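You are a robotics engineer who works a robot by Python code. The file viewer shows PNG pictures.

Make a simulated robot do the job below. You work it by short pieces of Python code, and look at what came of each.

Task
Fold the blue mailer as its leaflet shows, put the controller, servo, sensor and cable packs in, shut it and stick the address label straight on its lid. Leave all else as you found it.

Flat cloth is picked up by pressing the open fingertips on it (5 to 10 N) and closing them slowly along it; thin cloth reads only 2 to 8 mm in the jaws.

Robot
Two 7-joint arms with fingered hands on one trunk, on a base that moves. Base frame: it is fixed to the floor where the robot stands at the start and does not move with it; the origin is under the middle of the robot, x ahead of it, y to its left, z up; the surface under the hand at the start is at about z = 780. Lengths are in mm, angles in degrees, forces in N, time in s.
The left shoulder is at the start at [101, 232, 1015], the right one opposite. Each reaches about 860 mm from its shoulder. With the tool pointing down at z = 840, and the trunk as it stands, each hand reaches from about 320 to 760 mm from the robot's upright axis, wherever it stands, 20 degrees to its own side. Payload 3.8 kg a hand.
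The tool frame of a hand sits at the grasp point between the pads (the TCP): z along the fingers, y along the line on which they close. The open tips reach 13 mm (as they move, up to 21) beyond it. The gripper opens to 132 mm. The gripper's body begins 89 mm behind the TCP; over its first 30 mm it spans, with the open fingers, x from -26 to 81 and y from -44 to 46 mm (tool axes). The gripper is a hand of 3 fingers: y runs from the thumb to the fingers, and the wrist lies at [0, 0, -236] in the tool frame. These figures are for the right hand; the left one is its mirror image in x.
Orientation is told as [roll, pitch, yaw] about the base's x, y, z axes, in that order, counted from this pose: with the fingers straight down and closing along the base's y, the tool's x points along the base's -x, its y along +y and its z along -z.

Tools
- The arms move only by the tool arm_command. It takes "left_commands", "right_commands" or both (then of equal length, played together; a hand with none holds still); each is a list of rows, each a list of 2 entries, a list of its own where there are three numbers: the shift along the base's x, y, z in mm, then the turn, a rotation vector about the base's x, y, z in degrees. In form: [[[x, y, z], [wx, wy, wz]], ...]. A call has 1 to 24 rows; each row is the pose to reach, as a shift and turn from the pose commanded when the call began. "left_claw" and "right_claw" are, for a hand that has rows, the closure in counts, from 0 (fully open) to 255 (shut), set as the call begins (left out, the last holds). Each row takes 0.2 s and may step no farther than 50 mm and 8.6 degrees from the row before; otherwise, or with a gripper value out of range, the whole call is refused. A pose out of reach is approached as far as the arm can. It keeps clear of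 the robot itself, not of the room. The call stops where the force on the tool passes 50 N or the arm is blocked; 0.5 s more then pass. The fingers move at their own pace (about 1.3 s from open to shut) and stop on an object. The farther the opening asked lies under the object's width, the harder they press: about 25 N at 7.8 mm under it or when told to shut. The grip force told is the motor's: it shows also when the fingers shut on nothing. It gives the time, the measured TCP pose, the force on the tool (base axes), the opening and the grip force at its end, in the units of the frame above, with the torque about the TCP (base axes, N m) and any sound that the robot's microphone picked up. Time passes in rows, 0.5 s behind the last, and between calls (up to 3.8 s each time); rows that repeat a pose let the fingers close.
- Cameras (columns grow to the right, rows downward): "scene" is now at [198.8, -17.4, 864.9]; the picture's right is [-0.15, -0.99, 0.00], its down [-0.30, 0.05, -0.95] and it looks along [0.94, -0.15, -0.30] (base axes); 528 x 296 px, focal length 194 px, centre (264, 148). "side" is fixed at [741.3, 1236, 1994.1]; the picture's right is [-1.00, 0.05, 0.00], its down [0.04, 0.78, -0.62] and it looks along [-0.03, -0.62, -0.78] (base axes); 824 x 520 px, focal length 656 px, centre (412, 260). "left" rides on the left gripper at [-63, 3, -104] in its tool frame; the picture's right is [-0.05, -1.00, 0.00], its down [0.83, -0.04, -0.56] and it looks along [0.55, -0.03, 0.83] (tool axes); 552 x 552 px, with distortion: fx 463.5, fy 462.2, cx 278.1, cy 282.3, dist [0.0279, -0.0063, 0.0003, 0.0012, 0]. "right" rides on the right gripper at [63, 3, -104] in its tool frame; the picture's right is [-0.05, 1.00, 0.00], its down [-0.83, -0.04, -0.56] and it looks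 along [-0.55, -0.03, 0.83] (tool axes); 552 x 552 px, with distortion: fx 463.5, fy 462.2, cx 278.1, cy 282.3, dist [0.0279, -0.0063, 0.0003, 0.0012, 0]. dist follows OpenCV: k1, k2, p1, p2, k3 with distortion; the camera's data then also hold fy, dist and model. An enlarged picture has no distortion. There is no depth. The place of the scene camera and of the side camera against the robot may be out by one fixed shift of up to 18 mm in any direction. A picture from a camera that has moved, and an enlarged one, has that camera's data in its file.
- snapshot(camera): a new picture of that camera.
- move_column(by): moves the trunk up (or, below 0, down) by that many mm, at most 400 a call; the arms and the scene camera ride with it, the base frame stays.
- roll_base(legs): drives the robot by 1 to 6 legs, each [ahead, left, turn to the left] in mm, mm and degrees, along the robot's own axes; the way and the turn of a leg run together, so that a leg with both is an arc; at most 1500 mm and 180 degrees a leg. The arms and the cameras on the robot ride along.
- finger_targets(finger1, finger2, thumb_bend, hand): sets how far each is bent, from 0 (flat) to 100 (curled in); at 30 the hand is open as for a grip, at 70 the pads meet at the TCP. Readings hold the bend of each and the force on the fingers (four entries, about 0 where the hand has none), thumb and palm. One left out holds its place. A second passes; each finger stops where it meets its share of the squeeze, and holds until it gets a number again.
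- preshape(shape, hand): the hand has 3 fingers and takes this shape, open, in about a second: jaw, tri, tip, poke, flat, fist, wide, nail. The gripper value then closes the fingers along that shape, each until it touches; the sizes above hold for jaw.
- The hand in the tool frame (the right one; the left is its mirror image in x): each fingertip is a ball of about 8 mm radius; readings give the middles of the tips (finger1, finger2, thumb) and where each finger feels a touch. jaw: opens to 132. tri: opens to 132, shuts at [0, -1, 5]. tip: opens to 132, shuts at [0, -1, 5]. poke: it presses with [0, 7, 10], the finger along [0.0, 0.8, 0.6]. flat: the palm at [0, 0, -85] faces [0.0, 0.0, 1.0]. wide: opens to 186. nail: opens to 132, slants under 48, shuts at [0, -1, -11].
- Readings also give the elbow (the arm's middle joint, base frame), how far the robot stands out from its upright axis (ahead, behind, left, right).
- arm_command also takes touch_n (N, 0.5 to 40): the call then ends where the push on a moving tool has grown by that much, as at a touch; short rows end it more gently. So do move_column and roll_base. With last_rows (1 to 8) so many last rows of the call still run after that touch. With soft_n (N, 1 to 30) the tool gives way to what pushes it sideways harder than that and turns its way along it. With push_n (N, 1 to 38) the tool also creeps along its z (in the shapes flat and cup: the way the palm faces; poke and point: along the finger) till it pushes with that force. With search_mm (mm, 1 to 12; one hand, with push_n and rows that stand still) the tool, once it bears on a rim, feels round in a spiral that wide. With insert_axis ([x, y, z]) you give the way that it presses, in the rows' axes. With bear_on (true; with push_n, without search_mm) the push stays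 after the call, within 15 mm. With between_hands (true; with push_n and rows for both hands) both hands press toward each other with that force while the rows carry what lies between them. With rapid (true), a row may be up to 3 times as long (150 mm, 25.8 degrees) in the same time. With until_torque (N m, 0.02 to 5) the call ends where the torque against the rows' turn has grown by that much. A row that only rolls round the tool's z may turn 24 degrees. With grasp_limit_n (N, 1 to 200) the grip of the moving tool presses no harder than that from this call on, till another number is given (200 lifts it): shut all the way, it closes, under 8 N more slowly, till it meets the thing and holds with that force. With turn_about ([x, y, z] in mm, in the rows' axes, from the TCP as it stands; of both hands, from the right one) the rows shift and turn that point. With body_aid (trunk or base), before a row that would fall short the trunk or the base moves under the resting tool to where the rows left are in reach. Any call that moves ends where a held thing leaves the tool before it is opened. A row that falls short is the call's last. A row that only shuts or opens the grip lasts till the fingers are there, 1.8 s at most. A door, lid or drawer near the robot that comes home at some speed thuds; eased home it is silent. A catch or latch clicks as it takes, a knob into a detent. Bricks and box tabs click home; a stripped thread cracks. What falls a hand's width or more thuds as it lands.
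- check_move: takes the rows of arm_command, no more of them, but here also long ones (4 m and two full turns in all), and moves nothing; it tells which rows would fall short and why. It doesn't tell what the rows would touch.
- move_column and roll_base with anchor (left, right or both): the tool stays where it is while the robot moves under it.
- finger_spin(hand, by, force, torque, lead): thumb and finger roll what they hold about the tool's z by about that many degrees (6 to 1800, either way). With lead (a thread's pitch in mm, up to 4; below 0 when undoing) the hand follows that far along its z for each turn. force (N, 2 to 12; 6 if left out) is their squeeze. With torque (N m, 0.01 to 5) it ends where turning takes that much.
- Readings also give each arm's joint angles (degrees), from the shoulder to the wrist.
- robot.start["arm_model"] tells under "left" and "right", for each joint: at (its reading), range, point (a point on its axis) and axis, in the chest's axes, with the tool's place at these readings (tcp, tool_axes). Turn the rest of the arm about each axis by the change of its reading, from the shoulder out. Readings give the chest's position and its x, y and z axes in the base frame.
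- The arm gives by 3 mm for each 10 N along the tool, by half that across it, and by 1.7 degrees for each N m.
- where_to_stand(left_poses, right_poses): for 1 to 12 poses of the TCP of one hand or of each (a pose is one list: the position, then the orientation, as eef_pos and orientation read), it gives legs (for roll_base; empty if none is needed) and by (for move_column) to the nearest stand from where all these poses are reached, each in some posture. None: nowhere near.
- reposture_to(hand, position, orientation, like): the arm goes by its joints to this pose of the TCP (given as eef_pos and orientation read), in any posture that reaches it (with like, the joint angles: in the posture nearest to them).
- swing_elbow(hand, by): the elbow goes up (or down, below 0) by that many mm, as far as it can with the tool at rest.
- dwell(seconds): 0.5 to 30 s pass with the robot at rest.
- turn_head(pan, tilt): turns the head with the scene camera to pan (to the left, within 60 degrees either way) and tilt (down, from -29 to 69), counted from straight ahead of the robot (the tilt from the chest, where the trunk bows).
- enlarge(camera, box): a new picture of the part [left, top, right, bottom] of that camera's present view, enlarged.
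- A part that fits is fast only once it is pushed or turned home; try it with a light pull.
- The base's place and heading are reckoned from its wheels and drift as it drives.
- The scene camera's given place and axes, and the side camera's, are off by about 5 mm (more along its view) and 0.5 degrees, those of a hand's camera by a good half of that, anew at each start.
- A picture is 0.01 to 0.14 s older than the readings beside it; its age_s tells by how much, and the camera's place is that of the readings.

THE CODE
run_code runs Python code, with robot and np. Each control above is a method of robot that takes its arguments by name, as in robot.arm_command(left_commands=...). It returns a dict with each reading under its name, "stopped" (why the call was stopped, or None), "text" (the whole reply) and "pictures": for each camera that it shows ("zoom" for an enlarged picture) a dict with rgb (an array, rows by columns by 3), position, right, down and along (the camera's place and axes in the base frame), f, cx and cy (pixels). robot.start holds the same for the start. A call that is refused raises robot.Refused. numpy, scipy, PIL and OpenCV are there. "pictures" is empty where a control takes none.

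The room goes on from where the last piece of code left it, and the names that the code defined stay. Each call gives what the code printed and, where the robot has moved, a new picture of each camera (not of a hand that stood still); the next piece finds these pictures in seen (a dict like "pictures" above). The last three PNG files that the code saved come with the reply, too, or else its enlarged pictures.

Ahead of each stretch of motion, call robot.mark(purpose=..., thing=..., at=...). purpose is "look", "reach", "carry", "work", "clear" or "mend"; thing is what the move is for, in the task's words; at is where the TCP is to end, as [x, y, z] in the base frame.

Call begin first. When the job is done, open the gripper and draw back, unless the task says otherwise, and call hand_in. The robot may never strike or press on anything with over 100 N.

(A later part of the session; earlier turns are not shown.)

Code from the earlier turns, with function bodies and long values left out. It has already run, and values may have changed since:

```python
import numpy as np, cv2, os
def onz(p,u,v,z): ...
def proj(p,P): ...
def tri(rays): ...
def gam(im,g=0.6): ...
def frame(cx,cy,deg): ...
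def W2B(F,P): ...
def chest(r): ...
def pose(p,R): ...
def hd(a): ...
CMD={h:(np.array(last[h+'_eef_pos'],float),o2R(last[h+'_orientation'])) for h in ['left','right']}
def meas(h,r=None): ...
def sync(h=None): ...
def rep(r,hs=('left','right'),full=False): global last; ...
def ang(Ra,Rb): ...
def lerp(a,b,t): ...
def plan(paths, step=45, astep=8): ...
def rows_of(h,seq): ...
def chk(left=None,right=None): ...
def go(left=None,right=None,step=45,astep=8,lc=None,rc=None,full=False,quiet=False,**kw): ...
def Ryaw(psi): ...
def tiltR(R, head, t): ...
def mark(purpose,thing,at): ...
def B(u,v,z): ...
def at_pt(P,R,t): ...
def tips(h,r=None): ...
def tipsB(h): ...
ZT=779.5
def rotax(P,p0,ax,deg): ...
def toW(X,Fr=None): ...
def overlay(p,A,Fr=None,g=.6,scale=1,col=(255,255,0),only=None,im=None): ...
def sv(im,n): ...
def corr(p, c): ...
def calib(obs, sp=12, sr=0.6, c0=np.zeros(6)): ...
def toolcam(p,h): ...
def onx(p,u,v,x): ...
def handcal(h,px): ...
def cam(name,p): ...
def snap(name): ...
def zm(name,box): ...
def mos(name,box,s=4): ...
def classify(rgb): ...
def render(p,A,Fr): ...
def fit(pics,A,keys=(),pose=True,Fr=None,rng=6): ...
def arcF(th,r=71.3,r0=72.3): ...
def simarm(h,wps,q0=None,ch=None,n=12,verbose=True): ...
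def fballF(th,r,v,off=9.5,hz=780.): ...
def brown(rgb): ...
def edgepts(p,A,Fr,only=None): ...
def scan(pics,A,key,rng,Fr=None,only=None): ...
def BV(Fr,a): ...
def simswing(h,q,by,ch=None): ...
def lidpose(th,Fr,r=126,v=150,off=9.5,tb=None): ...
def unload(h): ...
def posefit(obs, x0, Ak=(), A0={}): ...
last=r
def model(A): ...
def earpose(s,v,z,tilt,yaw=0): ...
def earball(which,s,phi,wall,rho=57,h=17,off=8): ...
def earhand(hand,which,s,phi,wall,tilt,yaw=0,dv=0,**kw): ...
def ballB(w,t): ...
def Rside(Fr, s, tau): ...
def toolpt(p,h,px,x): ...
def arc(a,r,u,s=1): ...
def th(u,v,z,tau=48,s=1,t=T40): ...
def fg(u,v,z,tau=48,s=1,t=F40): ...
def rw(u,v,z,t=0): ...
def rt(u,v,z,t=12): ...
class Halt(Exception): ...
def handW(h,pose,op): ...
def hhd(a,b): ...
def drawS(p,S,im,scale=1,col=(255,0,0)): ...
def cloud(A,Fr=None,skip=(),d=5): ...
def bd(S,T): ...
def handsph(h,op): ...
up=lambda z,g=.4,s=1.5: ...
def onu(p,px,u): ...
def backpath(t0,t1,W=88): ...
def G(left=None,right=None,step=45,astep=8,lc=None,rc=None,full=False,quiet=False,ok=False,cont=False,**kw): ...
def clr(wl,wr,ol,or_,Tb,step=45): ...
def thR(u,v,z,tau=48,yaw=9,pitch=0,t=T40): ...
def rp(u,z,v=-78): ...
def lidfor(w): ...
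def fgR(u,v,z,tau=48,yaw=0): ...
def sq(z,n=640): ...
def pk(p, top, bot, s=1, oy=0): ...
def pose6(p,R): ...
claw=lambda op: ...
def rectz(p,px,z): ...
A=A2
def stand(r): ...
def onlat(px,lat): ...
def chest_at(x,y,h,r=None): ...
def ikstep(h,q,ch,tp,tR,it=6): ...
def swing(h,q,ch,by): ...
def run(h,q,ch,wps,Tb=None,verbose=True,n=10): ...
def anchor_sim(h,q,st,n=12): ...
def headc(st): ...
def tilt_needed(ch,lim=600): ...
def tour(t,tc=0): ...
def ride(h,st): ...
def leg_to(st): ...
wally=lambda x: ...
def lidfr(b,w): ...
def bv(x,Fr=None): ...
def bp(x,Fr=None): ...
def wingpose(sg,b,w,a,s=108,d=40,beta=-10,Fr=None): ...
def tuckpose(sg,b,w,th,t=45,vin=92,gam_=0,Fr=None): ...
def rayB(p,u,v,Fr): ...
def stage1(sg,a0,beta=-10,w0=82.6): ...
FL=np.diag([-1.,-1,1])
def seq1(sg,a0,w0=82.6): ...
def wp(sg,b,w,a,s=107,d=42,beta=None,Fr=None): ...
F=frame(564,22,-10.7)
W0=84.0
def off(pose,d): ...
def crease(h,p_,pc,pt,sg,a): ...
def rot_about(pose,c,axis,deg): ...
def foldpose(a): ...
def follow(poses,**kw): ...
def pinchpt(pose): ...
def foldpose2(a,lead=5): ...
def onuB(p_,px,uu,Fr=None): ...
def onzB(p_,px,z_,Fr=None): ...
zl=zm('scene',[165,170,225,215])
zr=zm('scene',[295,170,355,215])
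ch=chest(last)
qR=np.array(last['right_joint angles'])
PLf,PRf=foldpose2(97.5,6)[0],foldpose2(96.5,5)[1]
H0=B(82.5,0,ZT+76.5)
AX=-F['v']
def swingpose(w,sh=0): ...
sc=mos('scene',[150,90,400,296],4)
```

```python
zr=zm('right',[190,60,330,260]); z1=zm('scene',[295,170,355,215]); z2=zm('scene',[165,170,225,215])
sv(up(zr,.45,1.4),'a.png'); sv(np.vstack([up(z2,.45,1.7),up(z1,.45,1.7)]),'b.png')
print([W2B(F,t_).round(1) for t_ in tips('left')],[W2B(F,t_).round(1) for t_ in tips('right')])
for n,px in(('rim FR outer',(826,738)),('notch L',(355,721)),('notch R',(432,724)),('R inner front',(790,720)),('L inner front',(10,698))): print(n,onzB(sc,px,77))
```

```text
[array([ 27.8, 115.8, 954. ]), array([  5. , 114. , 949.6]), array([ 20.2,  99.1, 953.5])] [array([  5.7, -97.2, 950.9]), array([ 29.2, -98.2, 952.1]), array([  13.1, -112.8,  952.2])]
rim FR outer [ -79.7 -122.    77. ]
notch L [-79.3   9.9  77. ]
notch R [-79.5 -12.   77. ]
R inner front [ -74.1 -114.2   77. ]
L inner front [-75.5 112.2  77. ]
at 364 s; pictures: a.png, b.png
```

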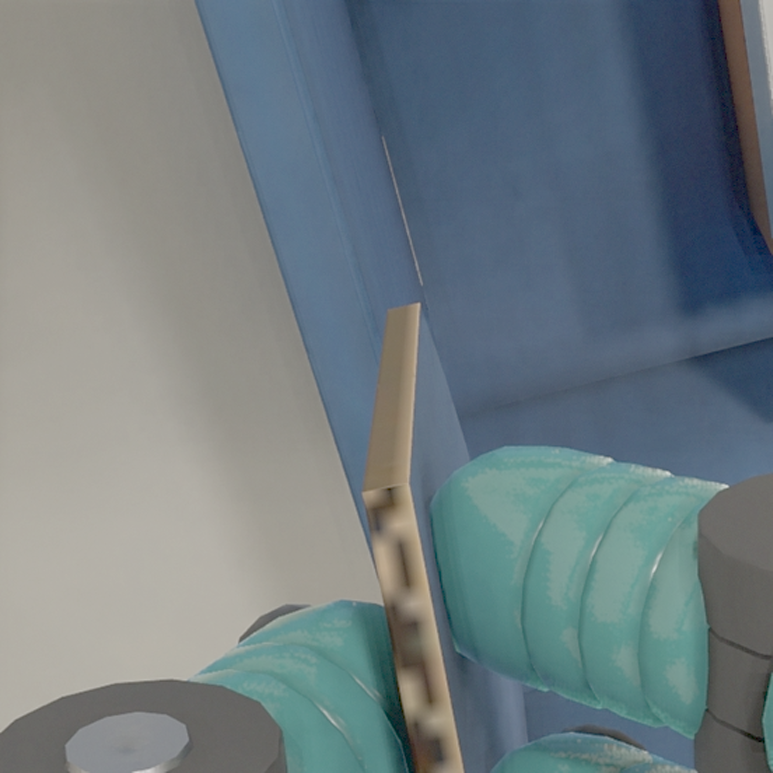

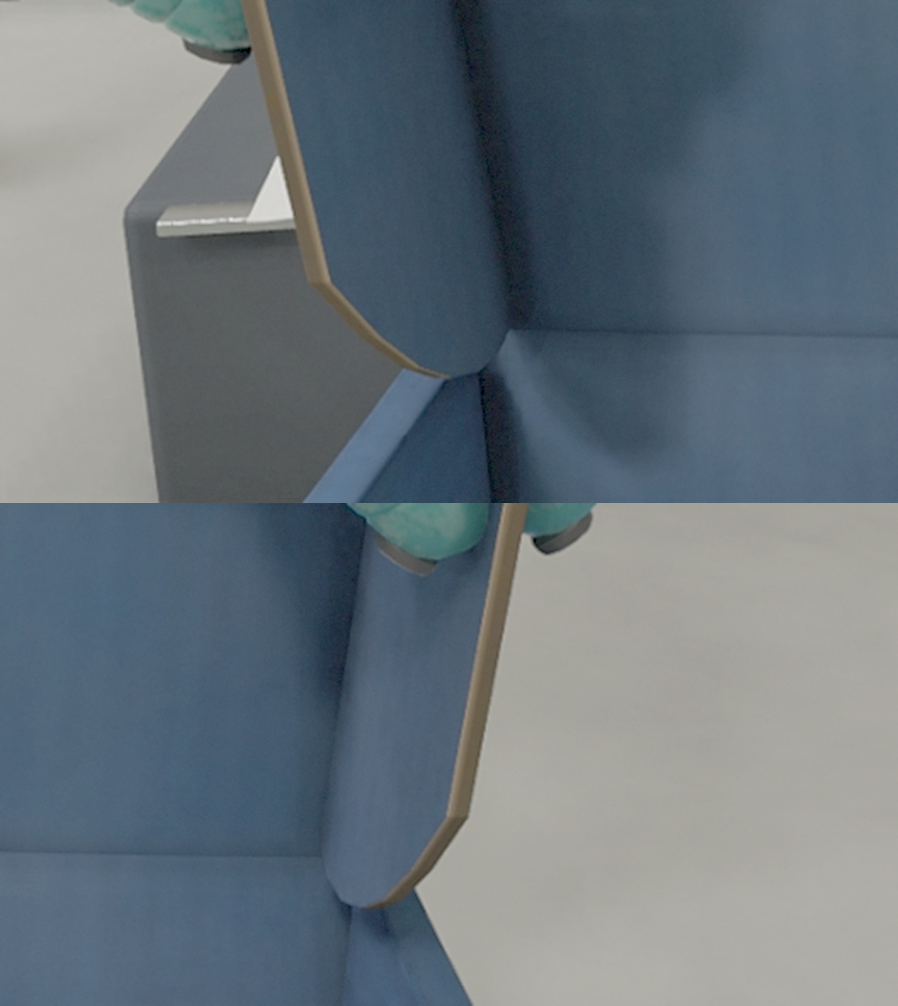

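```python
follow([swingpose(w) for w in(109,114,119,124)],astep=8.4,full=True)
sc=mos('scene',[120,110,420,296],3); sv(gam(sc['rgb'],.5),'b.png')
```

```text
left joints allow a turn about the tool's z of: [230.0, -180.0] | right joints allow a turn about the tool's z of: [180.0, -220.0] | stops so far: 1, the hardest at 53 N
L p [567.7, 133.8, 926.7] o [-8.4, -30.1, 4.4] F [-0.9, -1.0, 1.5] M [0.07, 0.01, -0.12] open 0.2 ff [2.5, 9.0, 0.0, 0.1, 12.6, 0.0] d [ 0.3 -0.8  0.7]
   tips [[-12.1, 3.4, 4.9], [11.7, 8.3, 4.9], [-0.1, -9.8, 4.3]] bend [71.0, 70.0, 69.0] q [98.4, 59.3, -83.8, 129.9, -124.4, 79.7, 20.5] elbow [478.3, 446.1, 1194.9]
R p [527.1, -79.8, 926.0] o [7.5, -26.1, -23.3] F [-0.6, 1.7, 1.1] M [-0.06, -0.01, 0.11] open 0.1 ff [2.5, 9.9, 0.0, 0.1, 11.0, 0.0] d [-0.4  0.6 -0.2]
   tips [[12.3, 5.6, 4.1], [-12.4, 9.3, 5.8], [0.5, -8.0, 3.4]] bend [71.0, 69.0, 70.0] q [97.7, 57.7, -80.9, 126.9, 61.0, -79.9, 16.5] elbow [339.8, -350.5, 1190.4]
err [array([-1.9,  1. , -0.3]), array([-1.2, -0.8, -0.2])]
at 366 s; pictures: scene, right, left, side, b.png
```

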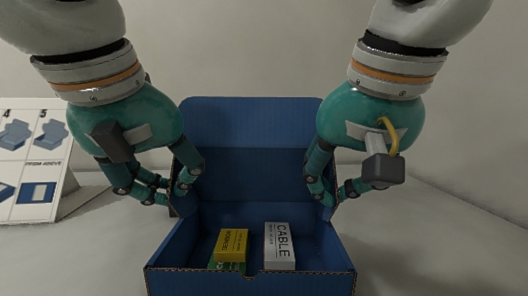

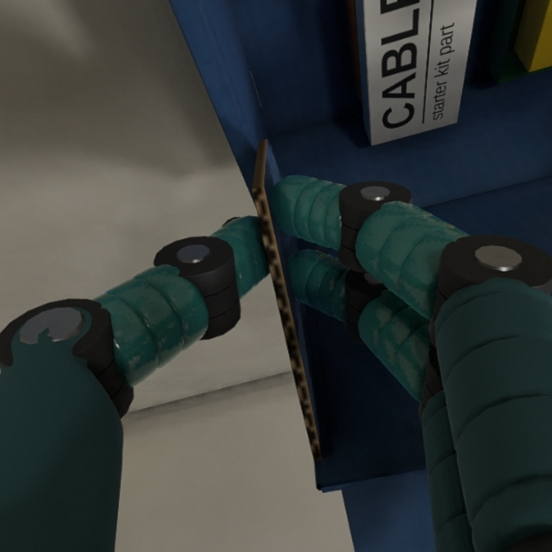

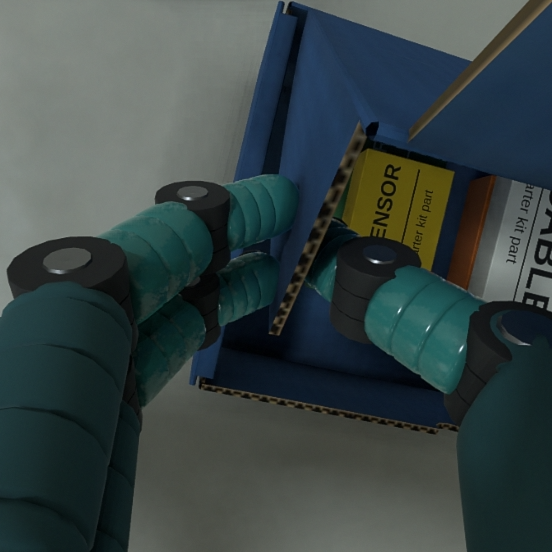

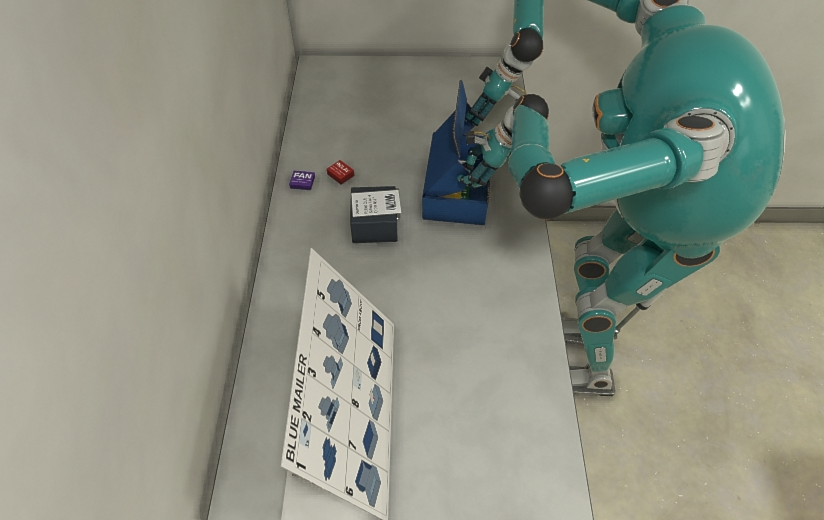

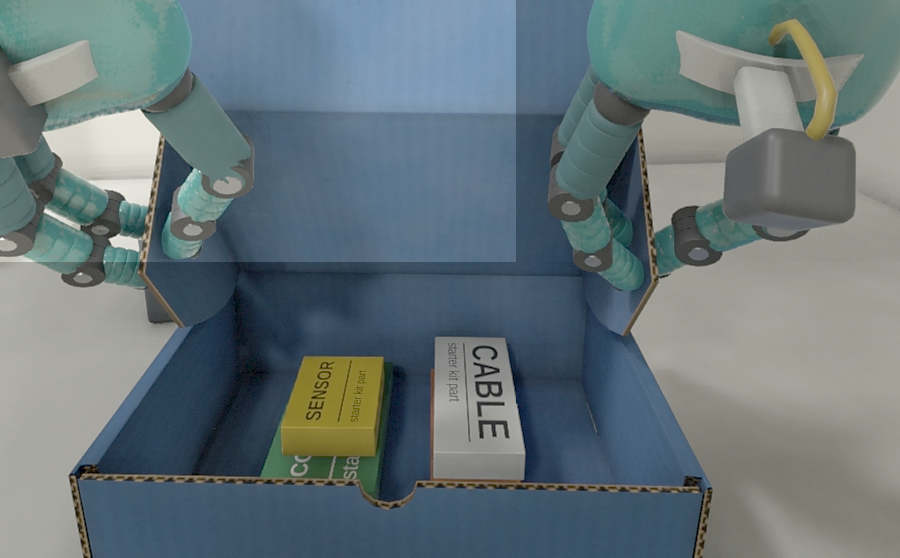

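```python
ps=[swingpose(128,-5),swingpose(131,-12),swingpose(134,-19),swingpose(137,-25)]
dL=meas('left')[0]-CMD['left'][0]; dR=meas('right')[0]-CMD['right'][0]
ok_=chk([off(p[0],dL) for p in ps],[off(p[1],dR) for p in ps]); assert ok_
follow(ps,astep=8.4,full=True)
sc=mos('scene',[120,90,440,296],3); sv(gam(sc['rgb'],.5),'b.png'); sd=zm('side',[390,50,540,240]); sv(up(sd,.6,1.5),'a.png')
```

```text
chk: every row is in reach
left joints allow a turn about the tool's z of: [260.0, -170.0] | right joints allow a turn about the tool's z of: [240.0, -250.0] | stops so far: 1, the hardest at 53 N
L p [552.0, 107.4, 902.9] o [-12.9, -42.2, 7.1] F [-1.4, 0.0, 2.6] M [0.04, -0.04, -0.05] open 0.2 ff [3.5, 7.9, 0.1, 0.1, 11.9, 0.0] d [ 1.2 -3.9  0. ]
   tips [[-12.3, 5.1, 4.8], [12.0, 7.2, 3.9], [-0.1, -9.8, 4.3]] bend [71.0, 70.0, 69.0] q [94.4, 50.3, -90.3, 134.6, -146.8, 89.6, 34.2] elbow [492.0, 412.0, 1155.7]
R p [510.6, -102.6, 903.5] o [10.7, -38.8, -25.0] F [0.2, 1.7, -0.4] M [-0.05, 0.0, 0.07] open 0.1 ff [2.5, 9.0, 0.1, 0.1, 10.9, 0.1] d [-0.1 -0.7  0.7]
   tips [[12.3, 5.6, 4.1], [-12.4, 9.3, 5.8], [0.5, -8.0, 3.4]] bend [71.0, 69.0, 70.0] q [92.3, 59.7, -88.3, 137.5, 36.7, -83.8, 27.8] elbow [326.3, -364.0, 1164.7]
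err [array([ 1.5, -2.9, -0.7]), array([ 0.6, -1.2,  0.9])]
at 367 s; pictures: scene, right, left, side, b.png, a.png
```

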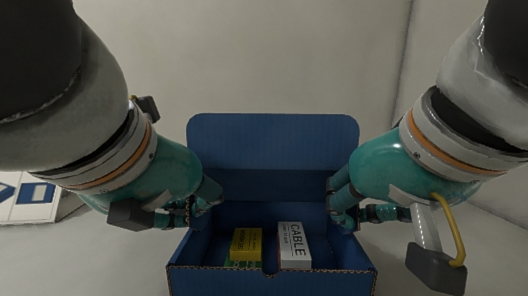

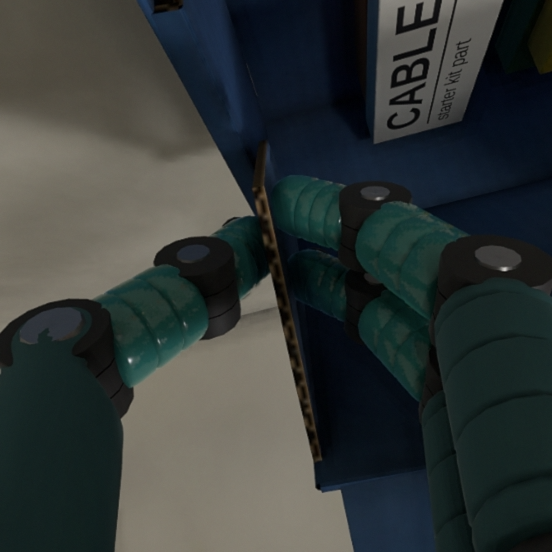

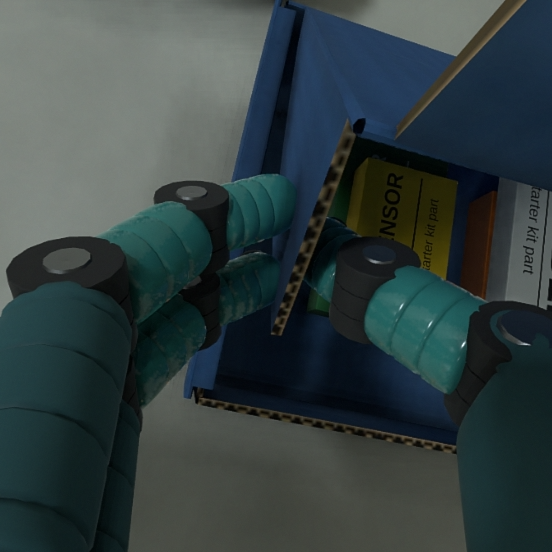

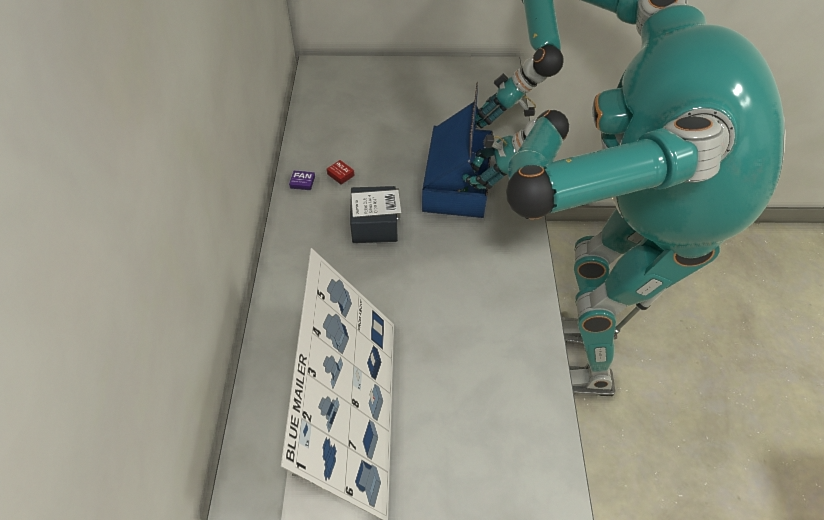

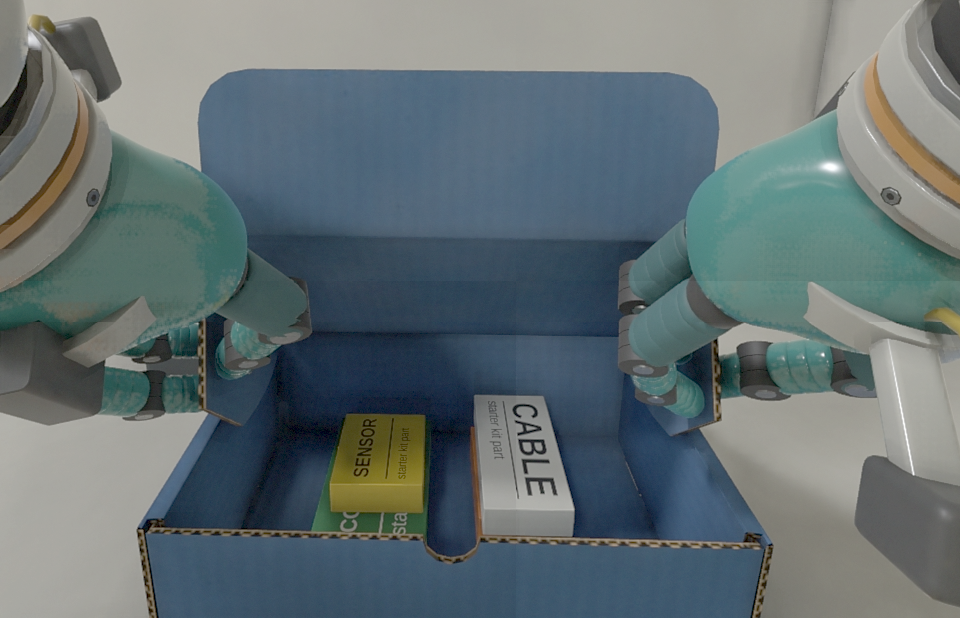

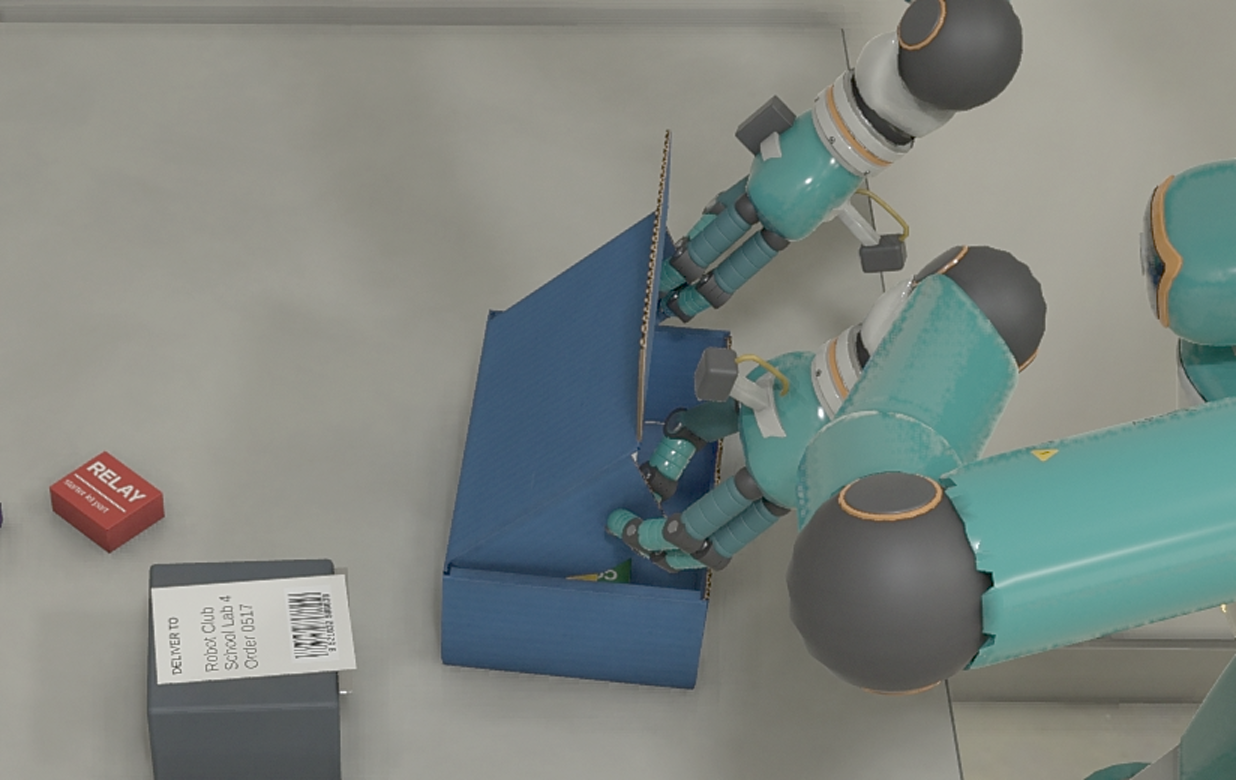

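```python
for n,px in(('rim FR outer',(772,546)),('rim FL outer',(138,528)),('notch L',(425,536)),('notch R',(479,537)),('R inner front',(746,534)),('L inner front',(164,521))): print(n,onzB(sc,px,77))
# side-camera frame has the odometry offset
Fside=frame(F['c'][0]-3.5,F['c'][1]+5.0,F['deg'])
s15=lambda x,y:(x/1.5,y/1.5)
for n,px,z_ in(('BL bottom',(442,663),0),('FL bottom',(695,688),0),('FL top',(707,601),77),('BL top',(444,573),77),('FR top',(731,333),77),('BR top',(489,311),77)): print(n,onzB(sd,s15(*px),z_,Fside))
for n,a,b in(('tuck tip R',(675,72),(668,130)),('tuck tip L',(245,69),(646,335)),('notch',(425,536),None)):
    if b: P_,e=tri([rayB(sc,*a,F),rayB(sd,*s15(*b),Fside)]); print(n,(P_-[0,0,ZT]).round(1),np.round(e,1))
print([(W2B(F,t_)-[0,0,ZT]).round(1) for t_ in tips('left')],[(W2B(F,t_)-[0,0,ZT]).round(1) for t_ in tips('right')])
print('crease',onuB(sc,(460,238),-28),'tuck side R',onuB(sc,(718,130),-30),'L',onuB(sc,(198,130),-30),'top',onuB(sc,(460,70),-32))
```

```text
rim FR outer [ -75.  -147.1   77. ]
rim FL outer [-76.4  95.6  77. ]
notch L [-75.7 -15.9  77. ]
notch R [-75.3 -36.6  77. ]
R inner front [ -69.9 -139.9   77. ]
L inner front [-72.8  87.2  77. ]
BL bottom [83.2 92.5  0. ]
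FL bottom [-71.3  90.5   0. ]
FL top [-71.4  91.8  77. ]
BL top [83.5 91.6 77. ]
FR top [ -69.8 -147.1   77. ]
BR top [  85.7 -145.7   77. ]
tuck tip R [ -17.6 -113.9  250. ] [0.7 0.7]
tuck tip L [-19.8  62.1 248. ] [1.7 1.7]
[array([-16.4,  89.4, 127.4]), array([-34.5,  85.9, 111.3]), array([-23.1,  72.1, 122. ])] [array([ -35.3, -124.4,  114. ]), array([ -15. , -125.5,  128.7]), array([ -28.6, -140. ,  119.9])]
crease [-28.  -28.  180.8] tuck side R [ -30.  -127.8  228.1] L [-30.   78.2 225.6] top [-32.  -26.7 250.5]
at 367 s; pictures: none, as the robot has not moved
```

```python
F1=F; c_=F['c']+5.5*F['u']-26.2*F['v']; F=frame(c_[0],c_[1],-10.6)
def model(A,_m=globals().get('_model0',model)):
    out=_m(A)
    return out
A.update(back=90,lid=47,tuck=-48,wL=92,wR=90)
ch=chest(last); qR=np.array(last['right_joint angles']); pr=meas('right')
H,es,n=lidfr(90,137); es_,n_=bv(es),bv(n)
for g_ in(0,12,24):
    print('gamma',g_)
    tp=lambda *a,**k:tuckpose(-1,*a,gam_=g_,**k)
    w1=(pr[0]+40*es_+6*n_-3*F['v'],pr[1]); 
    pre=tp(90,137,-48); pre=(pre[0]-55*pre[1][:,2],pre[1]); m=lerp(w1,pre,.45); m=(m[0]+bv([-15,-50,0]),m[1])
    W=[w1,m,pre,tp(90,137,-48),tp(90,137,0),tp(90,140,40),tp(90,143,62),tp(90,143,80)]
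    run('right',qR,ch,W); chk(None,W)
    clr(None,W[:4],3,34,cloud(A,F,d=6))
    for th in(60,70,75,80,85):
        T_=cloud(dict(A,lid=53,tuck=th),F,skip=('tuck',),d=4); print(th,round(bd(handW('right',tp(90,143,th,t=48,vin=94),3),T_),1),end='; ')
    print()
```

```text
gamma 0
[477. -99. 926.] wall 145 err 0.0 forearm 999 q [  64.   51.  -54.  144.   33. -106.    8.] el [ 291. -366. 1037.]
[ 467. -168.  961.] wall 66 err 0.0 forearm 999 q [ 41.  68. -12. 119.  98. -80.  -0.] el [ 172. -437. 1052.]
[ 507. -148. 1002.] wall 69 err 0.0 forearm 999 q [ 33.  48.  -6.  92. 136. -75.  15.] el [ 169. -383.  953.]
[ 517.  -94. 1002.] wall 121 err 0.0 forearm 999 q [ 35.  45. -10.  96. 132. -68.  18.] el [ 184. -368.  942.]
[484. -88. 989.] wall 138 err 0.0 forearm 999 q [ 28.  38.  -2. 103. 123. -73. -25.] el [ 154. -340.  905.]
[466. -84. 953.] wall 165 err 0.0 forearm 999 q [ 23.  30.   3. 103. 117. -80. -70.] el [ 134. -304.  875.]
[465. -84. 928.] wall 198 err 0.0 forearm 999 q [ 22.  25.   5. 100. 113. -84. -97.] el [ 131. -284.  864.]
[472. -86. 916.] wall 218 err 0.0 forearm 999 q [  23.   23.    6.   97.  111.  -86. -117.] el [ 138. -273.  860.]
chk: every row is in reach
[(111, -4, 19), (122, -4, 12), (134, -4, 8), (146, -4, 8), (158, -4, 11), (170, -4, 19), (182, -4, 29), (194, -4, 35), (205, -4, 44), (205, -4, 43), (205, -4, 42), (205, -4, 39), (206, -4, 37), (207, -4, 36), (208, -4, 36), (210, -4, 36), (209, -4, 37), (207, -4, 39), (205, -4, 40), (179, -4, 20), (153, -4, 16)]
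60 12.9; 70 4.5; 75 1.0; 80 -3.3; 85 -6.7; 
gamma 12
[477. -99. 926.] wall 145 err 0.0 forearm 999 q [  64.   51.  -54.  144.   33. -106.    8.] el [ 291. -366. 1037.]
[ 467. -167.  966.] wall 70 err 0.0 forearm 999 q [ 44.  67. -13. 122.  92. -84.   7.] el [ 185. -434. 1054.]
[ 508. -147. 1015.] wall 72 err 0.0 forearm 999 q [ 37.  52.  -4.  97. 127. -77.  26.] el [ 181. -396.  975.]
[ 517.  -94. 1003.] wall 110 err 0.0 forearm 999 q [ 39.  48. -10. 100. 121. -70.  29.] el [ 197. -379.  962.]
[483. -88. 990.] wall 126 err 0.0 forearm 999 q [ 24.  40.   0. 114. 111. -65. -14.] el [ 132. -353.  910.]
[465. -84. 953.] wall 152 err 0.0 forearm 999 q [ 15.  27.   5. 113. 110. -69. -66.] el [  89. -292.  863.]
[464. -84. 928.] wall 209 err 0.0 forearm 999 q [ 15.  20.   7. 106. 111. -75. -99.] el [  88. -257.  848.]
[471. -85. 915.] wall 242 err 0.0 forearm 999 q [  17.   17.    9.   99.  113.  -80. -121.] el [ 104. -241.  843.]
chk: every row is in reach
[(111, -4, 19), (121, -4, 12), (133, -4, 8), (145, -4, 8), (157, -4, 11), (169, -4, 18), (181, -4, 27), (193, -4, 33), (204, -4, 41), (204, -4, 39), (204, -4, 39), (205, -4, 36), (206, -4, 34), (207, -4, 33), (209, -4, 34), (211, -4, 36), (209, -4, 38), (208, -4, 40), (180, -4, 20), (153, -4, 16)]
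60 16.6; 70 7.2; 75 2.9; 80 -1.6; 85 -6.0; 
gamma 24
[477. -99. 926.] wall 145 err 0.0 forearm 999 q [  64.   51.  -54.  144.   33. -106.    8.] el [ 291. -366. 1037.]
[ 467. -166.  971.] wall 77 err 0.0 forearm 999 q [ 48.  65. -14. 125.  87. -90.  13.] el [ 202. -428. 1055.]
[ 509. -143. 1027.] wall 79 err 0.0 forearm 999 q [ 42.  54.  -4. 101. 117. -81.  37.] el [ 203. -401.  997.]
[ 517.  -94. 1004.] wall 106 err 0.0 forearm 999 q [ 44.  49.  -9. 104. 111. -76.  40.] el [ 217. -383.  980.]
[483. -87. 990.] wall 120 err 0.0 forearm 999 q [ 22.  44.   1. 124.  96. -60.   2.] el [ 119. -366.  920.]
[464. -84. 953.] wall 139 err 0.0 forearm 999 q [  8.  27.   4. 122. 102. -55. -61.] el [  45. -284.  861.]
[463. -84. 927.] wall 216 err 0.0 forearm 999 q [   7.   16.    6.  111.  111.  -64. -102.] el [  46. -231.  840.]
[471. -85. 915.] wall 266 err 0.0 forearm 999 q [  11.   12.    9.  101.  116.  -73. -126.] el [  72. -210.  834.]
chk: every row is in reach
[(111, -4, 19), (122, -4, 12), (134, -4, 8), (148, -4, 8), (162, -4, 13), (175, -4, 23), (189, -4, 29), (203, -4, 38), (202, -4, 35), (202, -4, 34), (203, -4, 33), (204, -4, 30), (205, -4, 30), (207, -4, 31), (209, -4, 34), (209, -4, 37), (206, -4, 41), (180, -4, 20), (153, -4, 16)]
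60 14.9; 70 7.8; 75 4.4; 80 -0.3; 85 -5.2;
at 367 s; pictures: scene, side
```

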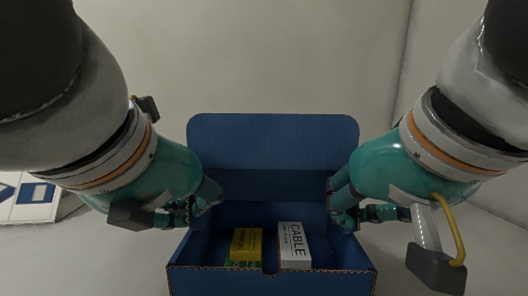

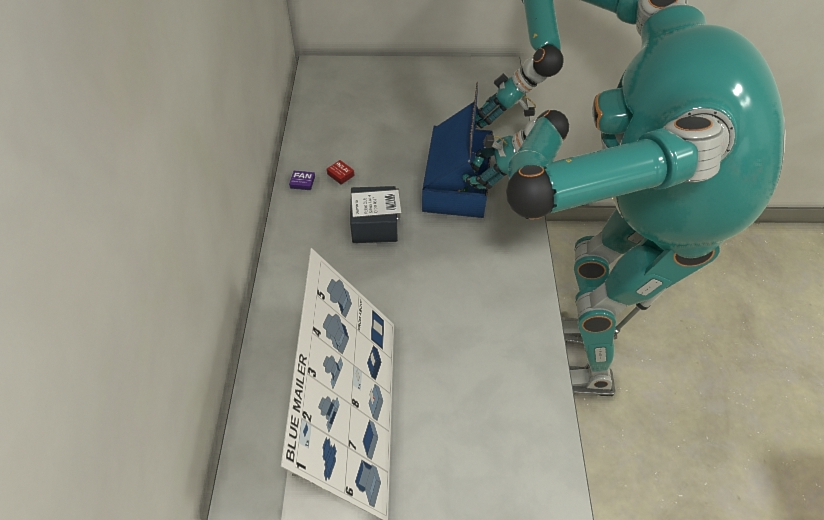

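```python
tp=lambda *a,**k:tuckpose(-1,*a,**dict(dict(gam_=12,t=47,vin=93),**k))
pr=CMD['right']; pl=CMD['left']
w1=(pr[0]+40*es_+7*n_-4*F['v'],rot_about(pr,pr[0],F['v'],11)[1]); print('hand z',(w1[1][:,2]).round(2),pr[1][:,2].round(2))
pre=tp(90,137,-48); pre=(pre[0]-50*pre[1][:,2],pre[1]); m=lerp(w1,pre,.45); m=(m[0]+bv([-8,-50,0]),m[1])
run('right',qR,ch,[w1,m,pre,tp(90,137,-48),tp(90,137,0),tp(90,140,40),tp(90,143,78)]); Tb=cloud(A,F,d=6)
c_=clr(None,[w1,m,pre],3,32,Tb,step=14); ok_=chk(None,[w1,m,pre,tp(90,137,-48),tp(90,137,0),tp(90,140,40),tp(90,143,78)])
cl_=pinchpt(meas('left'))-41*n_
plr=rot_about(pl,cl_,es_,-4); plr=rot_about(plr,pinchpt(plr),es_,-4); print(W2B(F,pinchpt(meas('left'))).round(1),(plr[0]-pl[0]).round(1))
```

```text
hand z [ 0.48 -0.06 -0.87] [ 0.64 -0.09 -0.77]
[ 477. -100.  925.] wall 140 err 0.0 forearm 999 q [ 97.  63. -83. 139.  56. -82.  24.] el [ 318. -373. 1195.]
[ 474. -167.  966.] wall 60 err 0.0 forearm 999 q [ 86.  88. -72. 117. 118. -57.  -6.] el [ 194. -444. 1213.]
[ 508. -143. 1016.] wall 55 err 0.0 forearm 999 q [ 53.  78. -46.  98. 163. -58.  -1.] el [ 182. -449. 1112.]
[ 517.  -95. 1005.] wall 56 err 0.0 forearm 999 q [ 56.  74. -49. 102. 159. -50.   2.] el [ 203. -439. 1097.]
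[481. -88. 991.] wall 55 err 0.0 forearm 999 q [ 34.  72. -30. 115. 151. -38. -43.] el [ 139. -446. 1053.]
[463. -85. 953.] wall 57 err 0.0 forearm 999 q [ 18.  56. -17. 114. 140. -43. -87.] el [  90. -404.  959.]
[469. -86. 915.] wall 100 err 0.0 forearm 999 q [  17.   38.  -10.  100.  134.  -61. -131.] el [  92. -336.  891.]
[(102, -4, 7), (106, -4, 12), (111, -4, 17), (123, -4, 9), (137, -4, 4), (150, -4, 3), (163, -4, 8), (177, -4, 19), (191, -4, 27), (203, -4, 38), (202, -4, 37), (202, -4, 36), (203, -4, 33), (204, -4, 32), (205, -4, 31), (206, -4, 31), (208, -4, 33), (206, -4, 36), (204, -4, 37)]
chk: every row is in reach
[-29.8 107.9 899.7] [0.8 2.8 0.3]
at 367 s; pictures: scene, side
```

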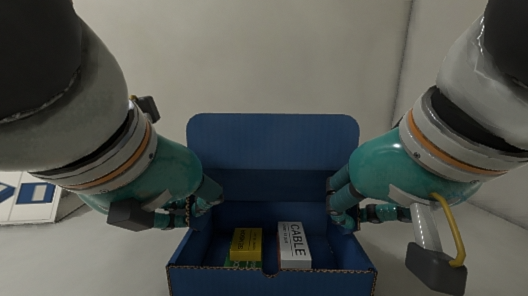

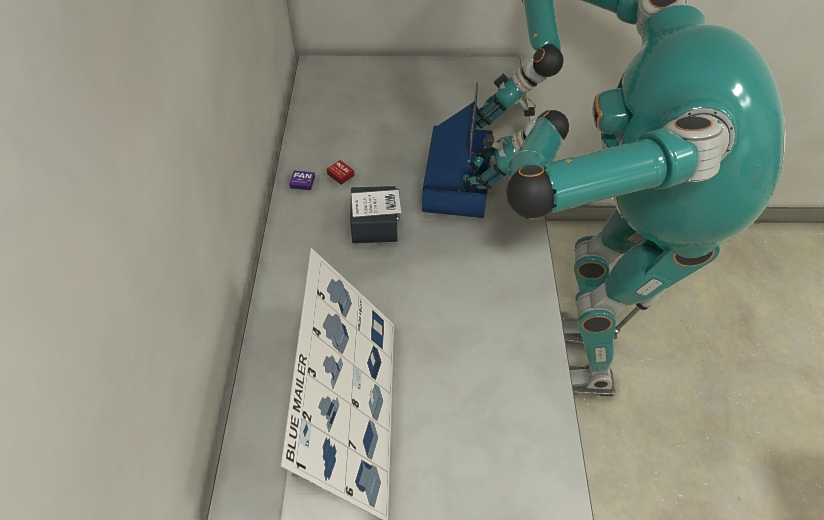

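```python
w1=(w1[0]+3*es_,w1[1])
w1b=(w1[0]+bv([-12,-38,-2]),lerp(w1,pre,.12)[1]); m=(m[0]+bv([-6,-6,0]),lerp(w1,pre,.5)[1])
wr=[w1,w1b,m,pre]
run('right',qR,ch,wr); c_=clr(None,wr,3,32,Tb,step=14); assert c_[2:,2].min()>=11 and chk(None,wr)
mark('clear','right lid wing',w1[0])
G(left=[plr,plr],right=[pr,pr],rc=claw(32),cont=True,full=True)
G(right=[w1],step=22,quiet=True,full=True)
sv(gam(zm('scene',[150,90,440,296])['rgb'],.5),'a.png')
```

```text
[474. -99. 927.] wall 140 err 0.0 forearm 999 q [ 97.  63. -83. 139.  57. -82.  24.] el [ 318. -373. 1196.]
[ 456. -134.  925.] wall 89 err 0.0 forearm 999 q [ 93.  77. -80. 139.  68. -69.  19.] el [ 253. -420. 1206.]
[ 467. -172.  966.] wall 56 err 0.0 forearm 999 q [ 85.  90. -73. 115. 125. -56. -10.] el [ 184. -447. 1214.]
[ 508. -143. 1016.] wall 54 err 0.0 forearm 999 q [ 51.  77. -42.  98. 161. -58.   1.] el [ 180. -448. 1104.]
[(102, -4, 6), (105, -4, 10), (108, -4, 14), (111, -4, 19), (125, -4, 12), (140, -4, 13), (155, -4, 21), (165, -4, 22), (173, -4, 24), (182, -4, 30), (192, -4, 36), (202, -4, 41), (210, -4, 47), (209, -4, 45), (208, -4, 41), (208, -4, 38), (208, -4, 35), (208, -4, 33), (209, -4, 34), (207, -4, 36), (204, -4, 37)]
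chk: every row is in reach
left joints allow a turn about the tool's z of: [250.0, -180.0] | right joints allow a turn about the tool's z of: [240.0, -250.0] | stops so far: 1, the hardest at 53 N
L p [552.9, 112.7, 902.6] o [-5.7, -43.5, -3.3] F [-0.5, 0.1, 2.0] M [0.04, 0.01, -0.02] open 0.2 ff [4.2, 6.9, 0.1, 0.1, 10.9, 0.1] d [ 1.3 -1.4 -0.5]
   tips [[-12.3, 5.1, 4.8], [12.0, 7.2, 3.9], [-0.1, -9.8, 4.3]] bend [71.0, 70.0, 69.0] q [96.1, 50.8, -92.4, 134.8, -146.5, 88.6, 27.9] elbow [494.1, 413.4, 1163.5]
R p [510.3, -102.7, 903.6] o [10.8, -38.7, -25.1] F [-0.4, -0.2, 0.3] M [0.02, 0.01, -0.01] open 17.8 ff [0.1, 0.0, 0.0, 0.1, 0.0, 0.0] d [-0.4 -0.8  0.8]
   tips [[10.9, 15.8, 5.0], [-11.6, 18.7, 6.1], [0.0, -19.1, 3.9]] bend [66.0, 64.0, 64.0] q [92.3, 59.7, -88.2, 137.5, 36.8, -83.8, 27.9] elbow [326.3, -364.0, 1164.7]
right joints allow a turn about the tool's z of: [170.0, -230.0] | stops so far: 1, the hardest at 53 N
R p [472.3, -100.0, 927.7] o [7.7, -28.0, -23.5] F [-0.2, -0.2, -0.2] M [0.01, 0.02, 0.0] open 32.7 ff [0.0, 0.1, 0.0, 0.1, 0.0, 0.1] d [-2.  -0.9  0.7]
   tips [[11.5, 23.7, 5.1], [-12.2, 24.1, 6.1], [0.1, -26.2, 4.0]] bend [61.0, 60.0, 60.0] q [97.0, 63.5, -82.7, 139.8, 56.8, -82.4, 23.8] elbow [317.5, -375.3, 1195.3]
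at 369 s; pictures: scene, right, left, side, a.png
```

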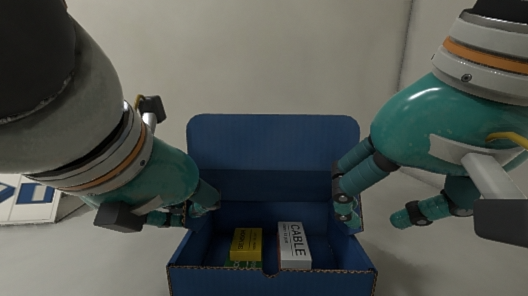

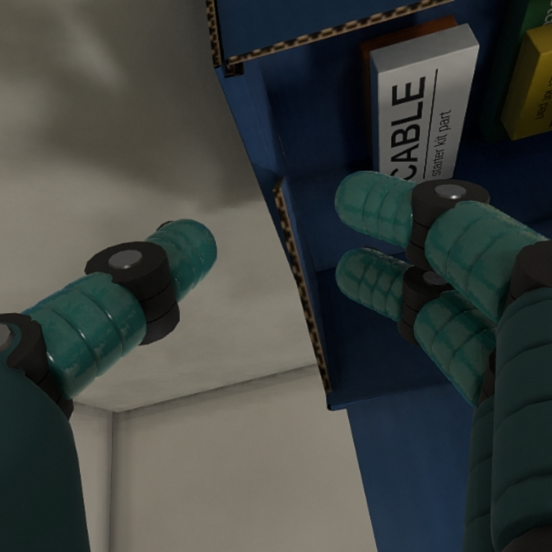

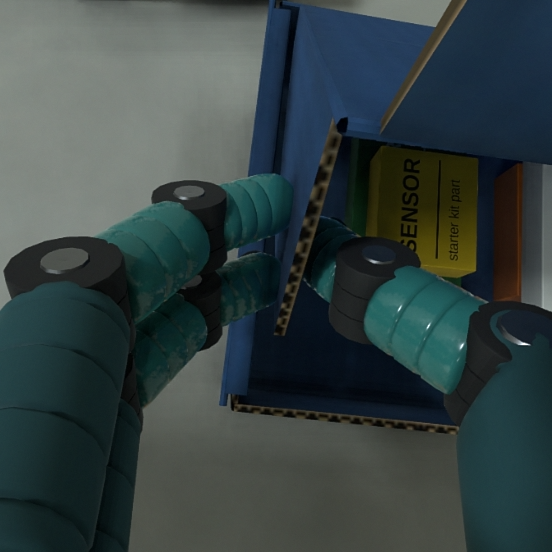

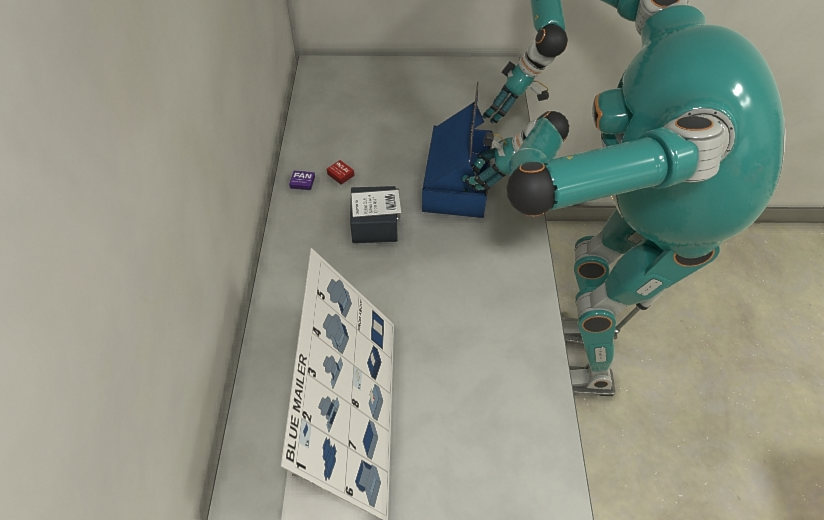

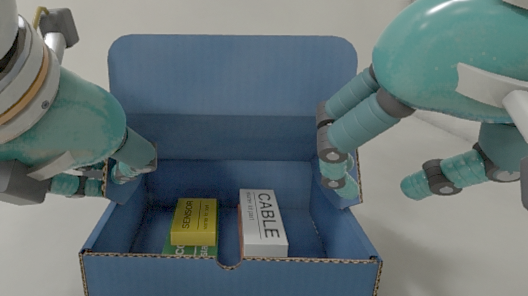

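```python
mark('reach','tuck flap',tp(90,137,-48)[0])
G(right=wr[1:],step=40,astep=8.2,quiet=True,full=True)
r=snap('right'); sv(overlay(r,A,F,scale=1.5),'a.png'); print((W2B(F,meas('right')[0])-W2B(F,pre[0])).round(1))
```

```text
right joints allow a turn about the tool's z of: [170.0, -210.0] | stops so far: 1, the hardest at 53 N
R p [509.9, -142.6, 1016.9] o [-3.9, 78.1, -104.4] F [0.2, 0.2, -0.1] M [-0.01, 0.04, 0.01] open 32.7 ff [0.1, 0.0, 0.0, 0.0, 0.0, 0.0] d [1.5 0.5 1.2]
   tips [[11.5, 23.7, 5.1], [-12.2, 24.1, 6.1], [0.1, -26.2, 4.0]] bend [60.0, 60.0, 60.0] q [54.9, 79.3, -47.3, 98.4, 164.5, -57.6, -2.4] elbow [185.4, -452.2, 1115.7]
[1.4 0.8 1.2]
at 373 s; pictures: scene, right, side, a.png
```

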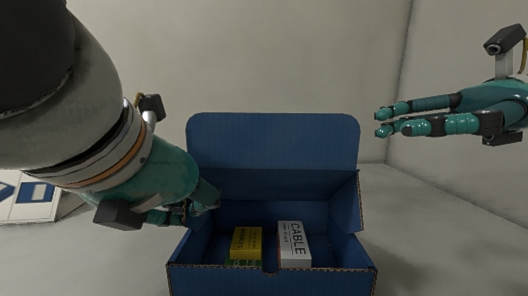

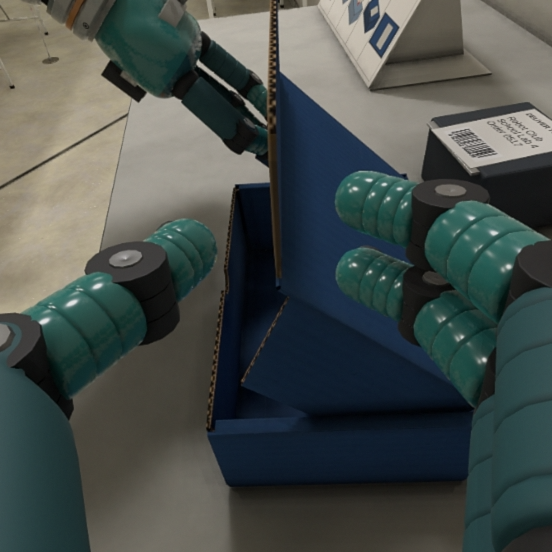

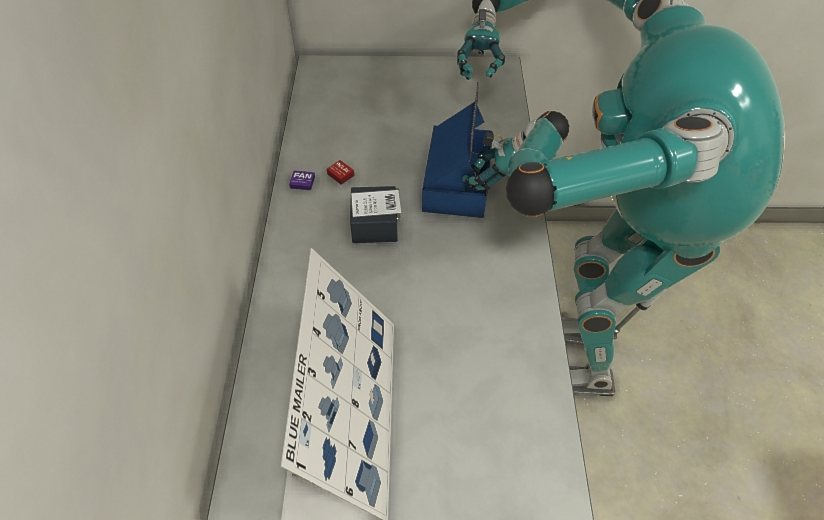

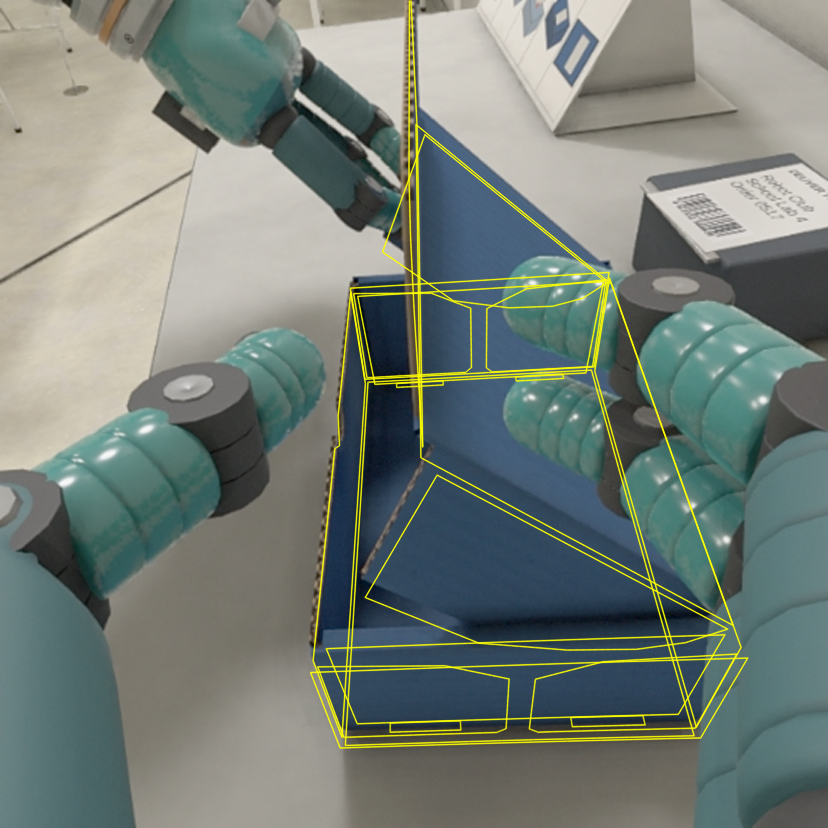

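```python
z=zm('scene',[310,90,450,190]); im=np.ascontiguousarray(up(z,.5,2))
for u_,v_ in proj(z,tips('right')): cv2.circle(im,(int(2*u_),int(2*v_)),40,(255,255,0),1)
sv(im,'a.png'); print([(W2B(F,t_)-[0,0,ZT]).round(1) for t_ in tips('right')]); print(proj(z,tips('right'))*2)
```

```text
[array([  -4.5, -138.2,  247.3]), array([  -4.4, -142.1,  223.9]), array([ -54.6, -141.6,  237. ])]
[[522.56658736 139.66107364]
 [524.24191098 245.67012668]
 [686.04039146 217.76885301]]
at 373 s; pictures: a.png
```

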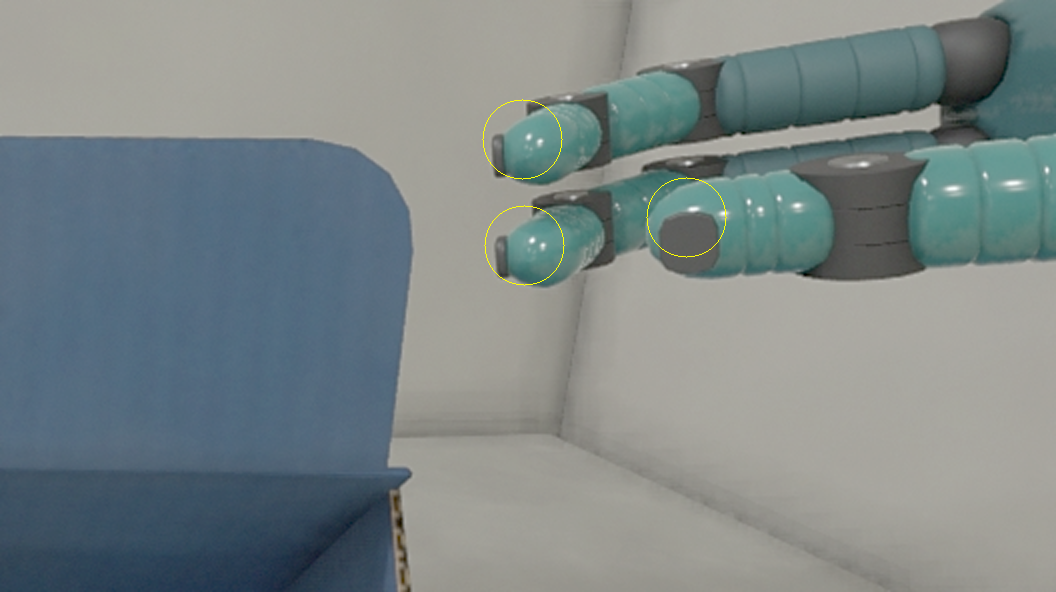

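```python
for px in((412,245),(300,138),(388,468),(412,473)): print(onuB(z,(px[0]/2,px[1]/2),-29))
c_=F['c']+4*F['v']-1.0*F['u']; F=frame(c_[0],c_[1],F['deg'])
dR=meas('right')[0]-CMD['right'][0]
tg=tp(90,137,-47.5,t=46,vin=92); tg=(tg[0]+[0,0,1.5],tg[1]); print((W2B(F,tg[0])-[0,0,ZT]).round(1),((tg[0]-meas('right')[0])@tg[1]).round(1))
ok_=chk(None,[off(tg,dR)]); assert ok_
G(right=[off(tg,dR)],step=20,quiet=True,full=True); print((W2B(F,meas('right')[0])-W2B(F,tg[0])).round(1))
z=zm('scene',[310,90,450,190]); sv(up(z,.5,2),'a.png')
```

```text
[ -29.  -105.9  227.6]
[-29.  -81.2 248.8]
[ -29.  -106.9  179.5]
[ -29.  -112.1  178.5]
[-30.3 -96.4 226.4] [ 0.2 -2.9 54.3]
chk: every row is in reach
right joints allow a turn about the tool's z of: [170.0, -210.0] | stops so far: 1, the hardest at 53 N
R p [514.8, -89.9, 1003.5] o [-2.0, 78.1, -102.8] F [0.0, 0.0, 0.0] M [-0.01, 0.0, 0.04] open 32.7 ff [0.0, 0.0, 0.1, 0.0, 0.1, 0.0] d [-0.5  0.4 -1.2]
   tips [[11.5, 23.7, 5.1], [-12.2, 24.1, 6.1], [0.1, -26.2, 4.0]] bend [60.0, 60.0, 60.0] q [50.2, 70.0, -39.6, 102.5, 151.1, -51.4, 7.5] elbow [200.7, -435.0, 1072.3]
[-1.9 -0.4 -2.4]
at 374 s; pictures: scene, right, side, a.png
```

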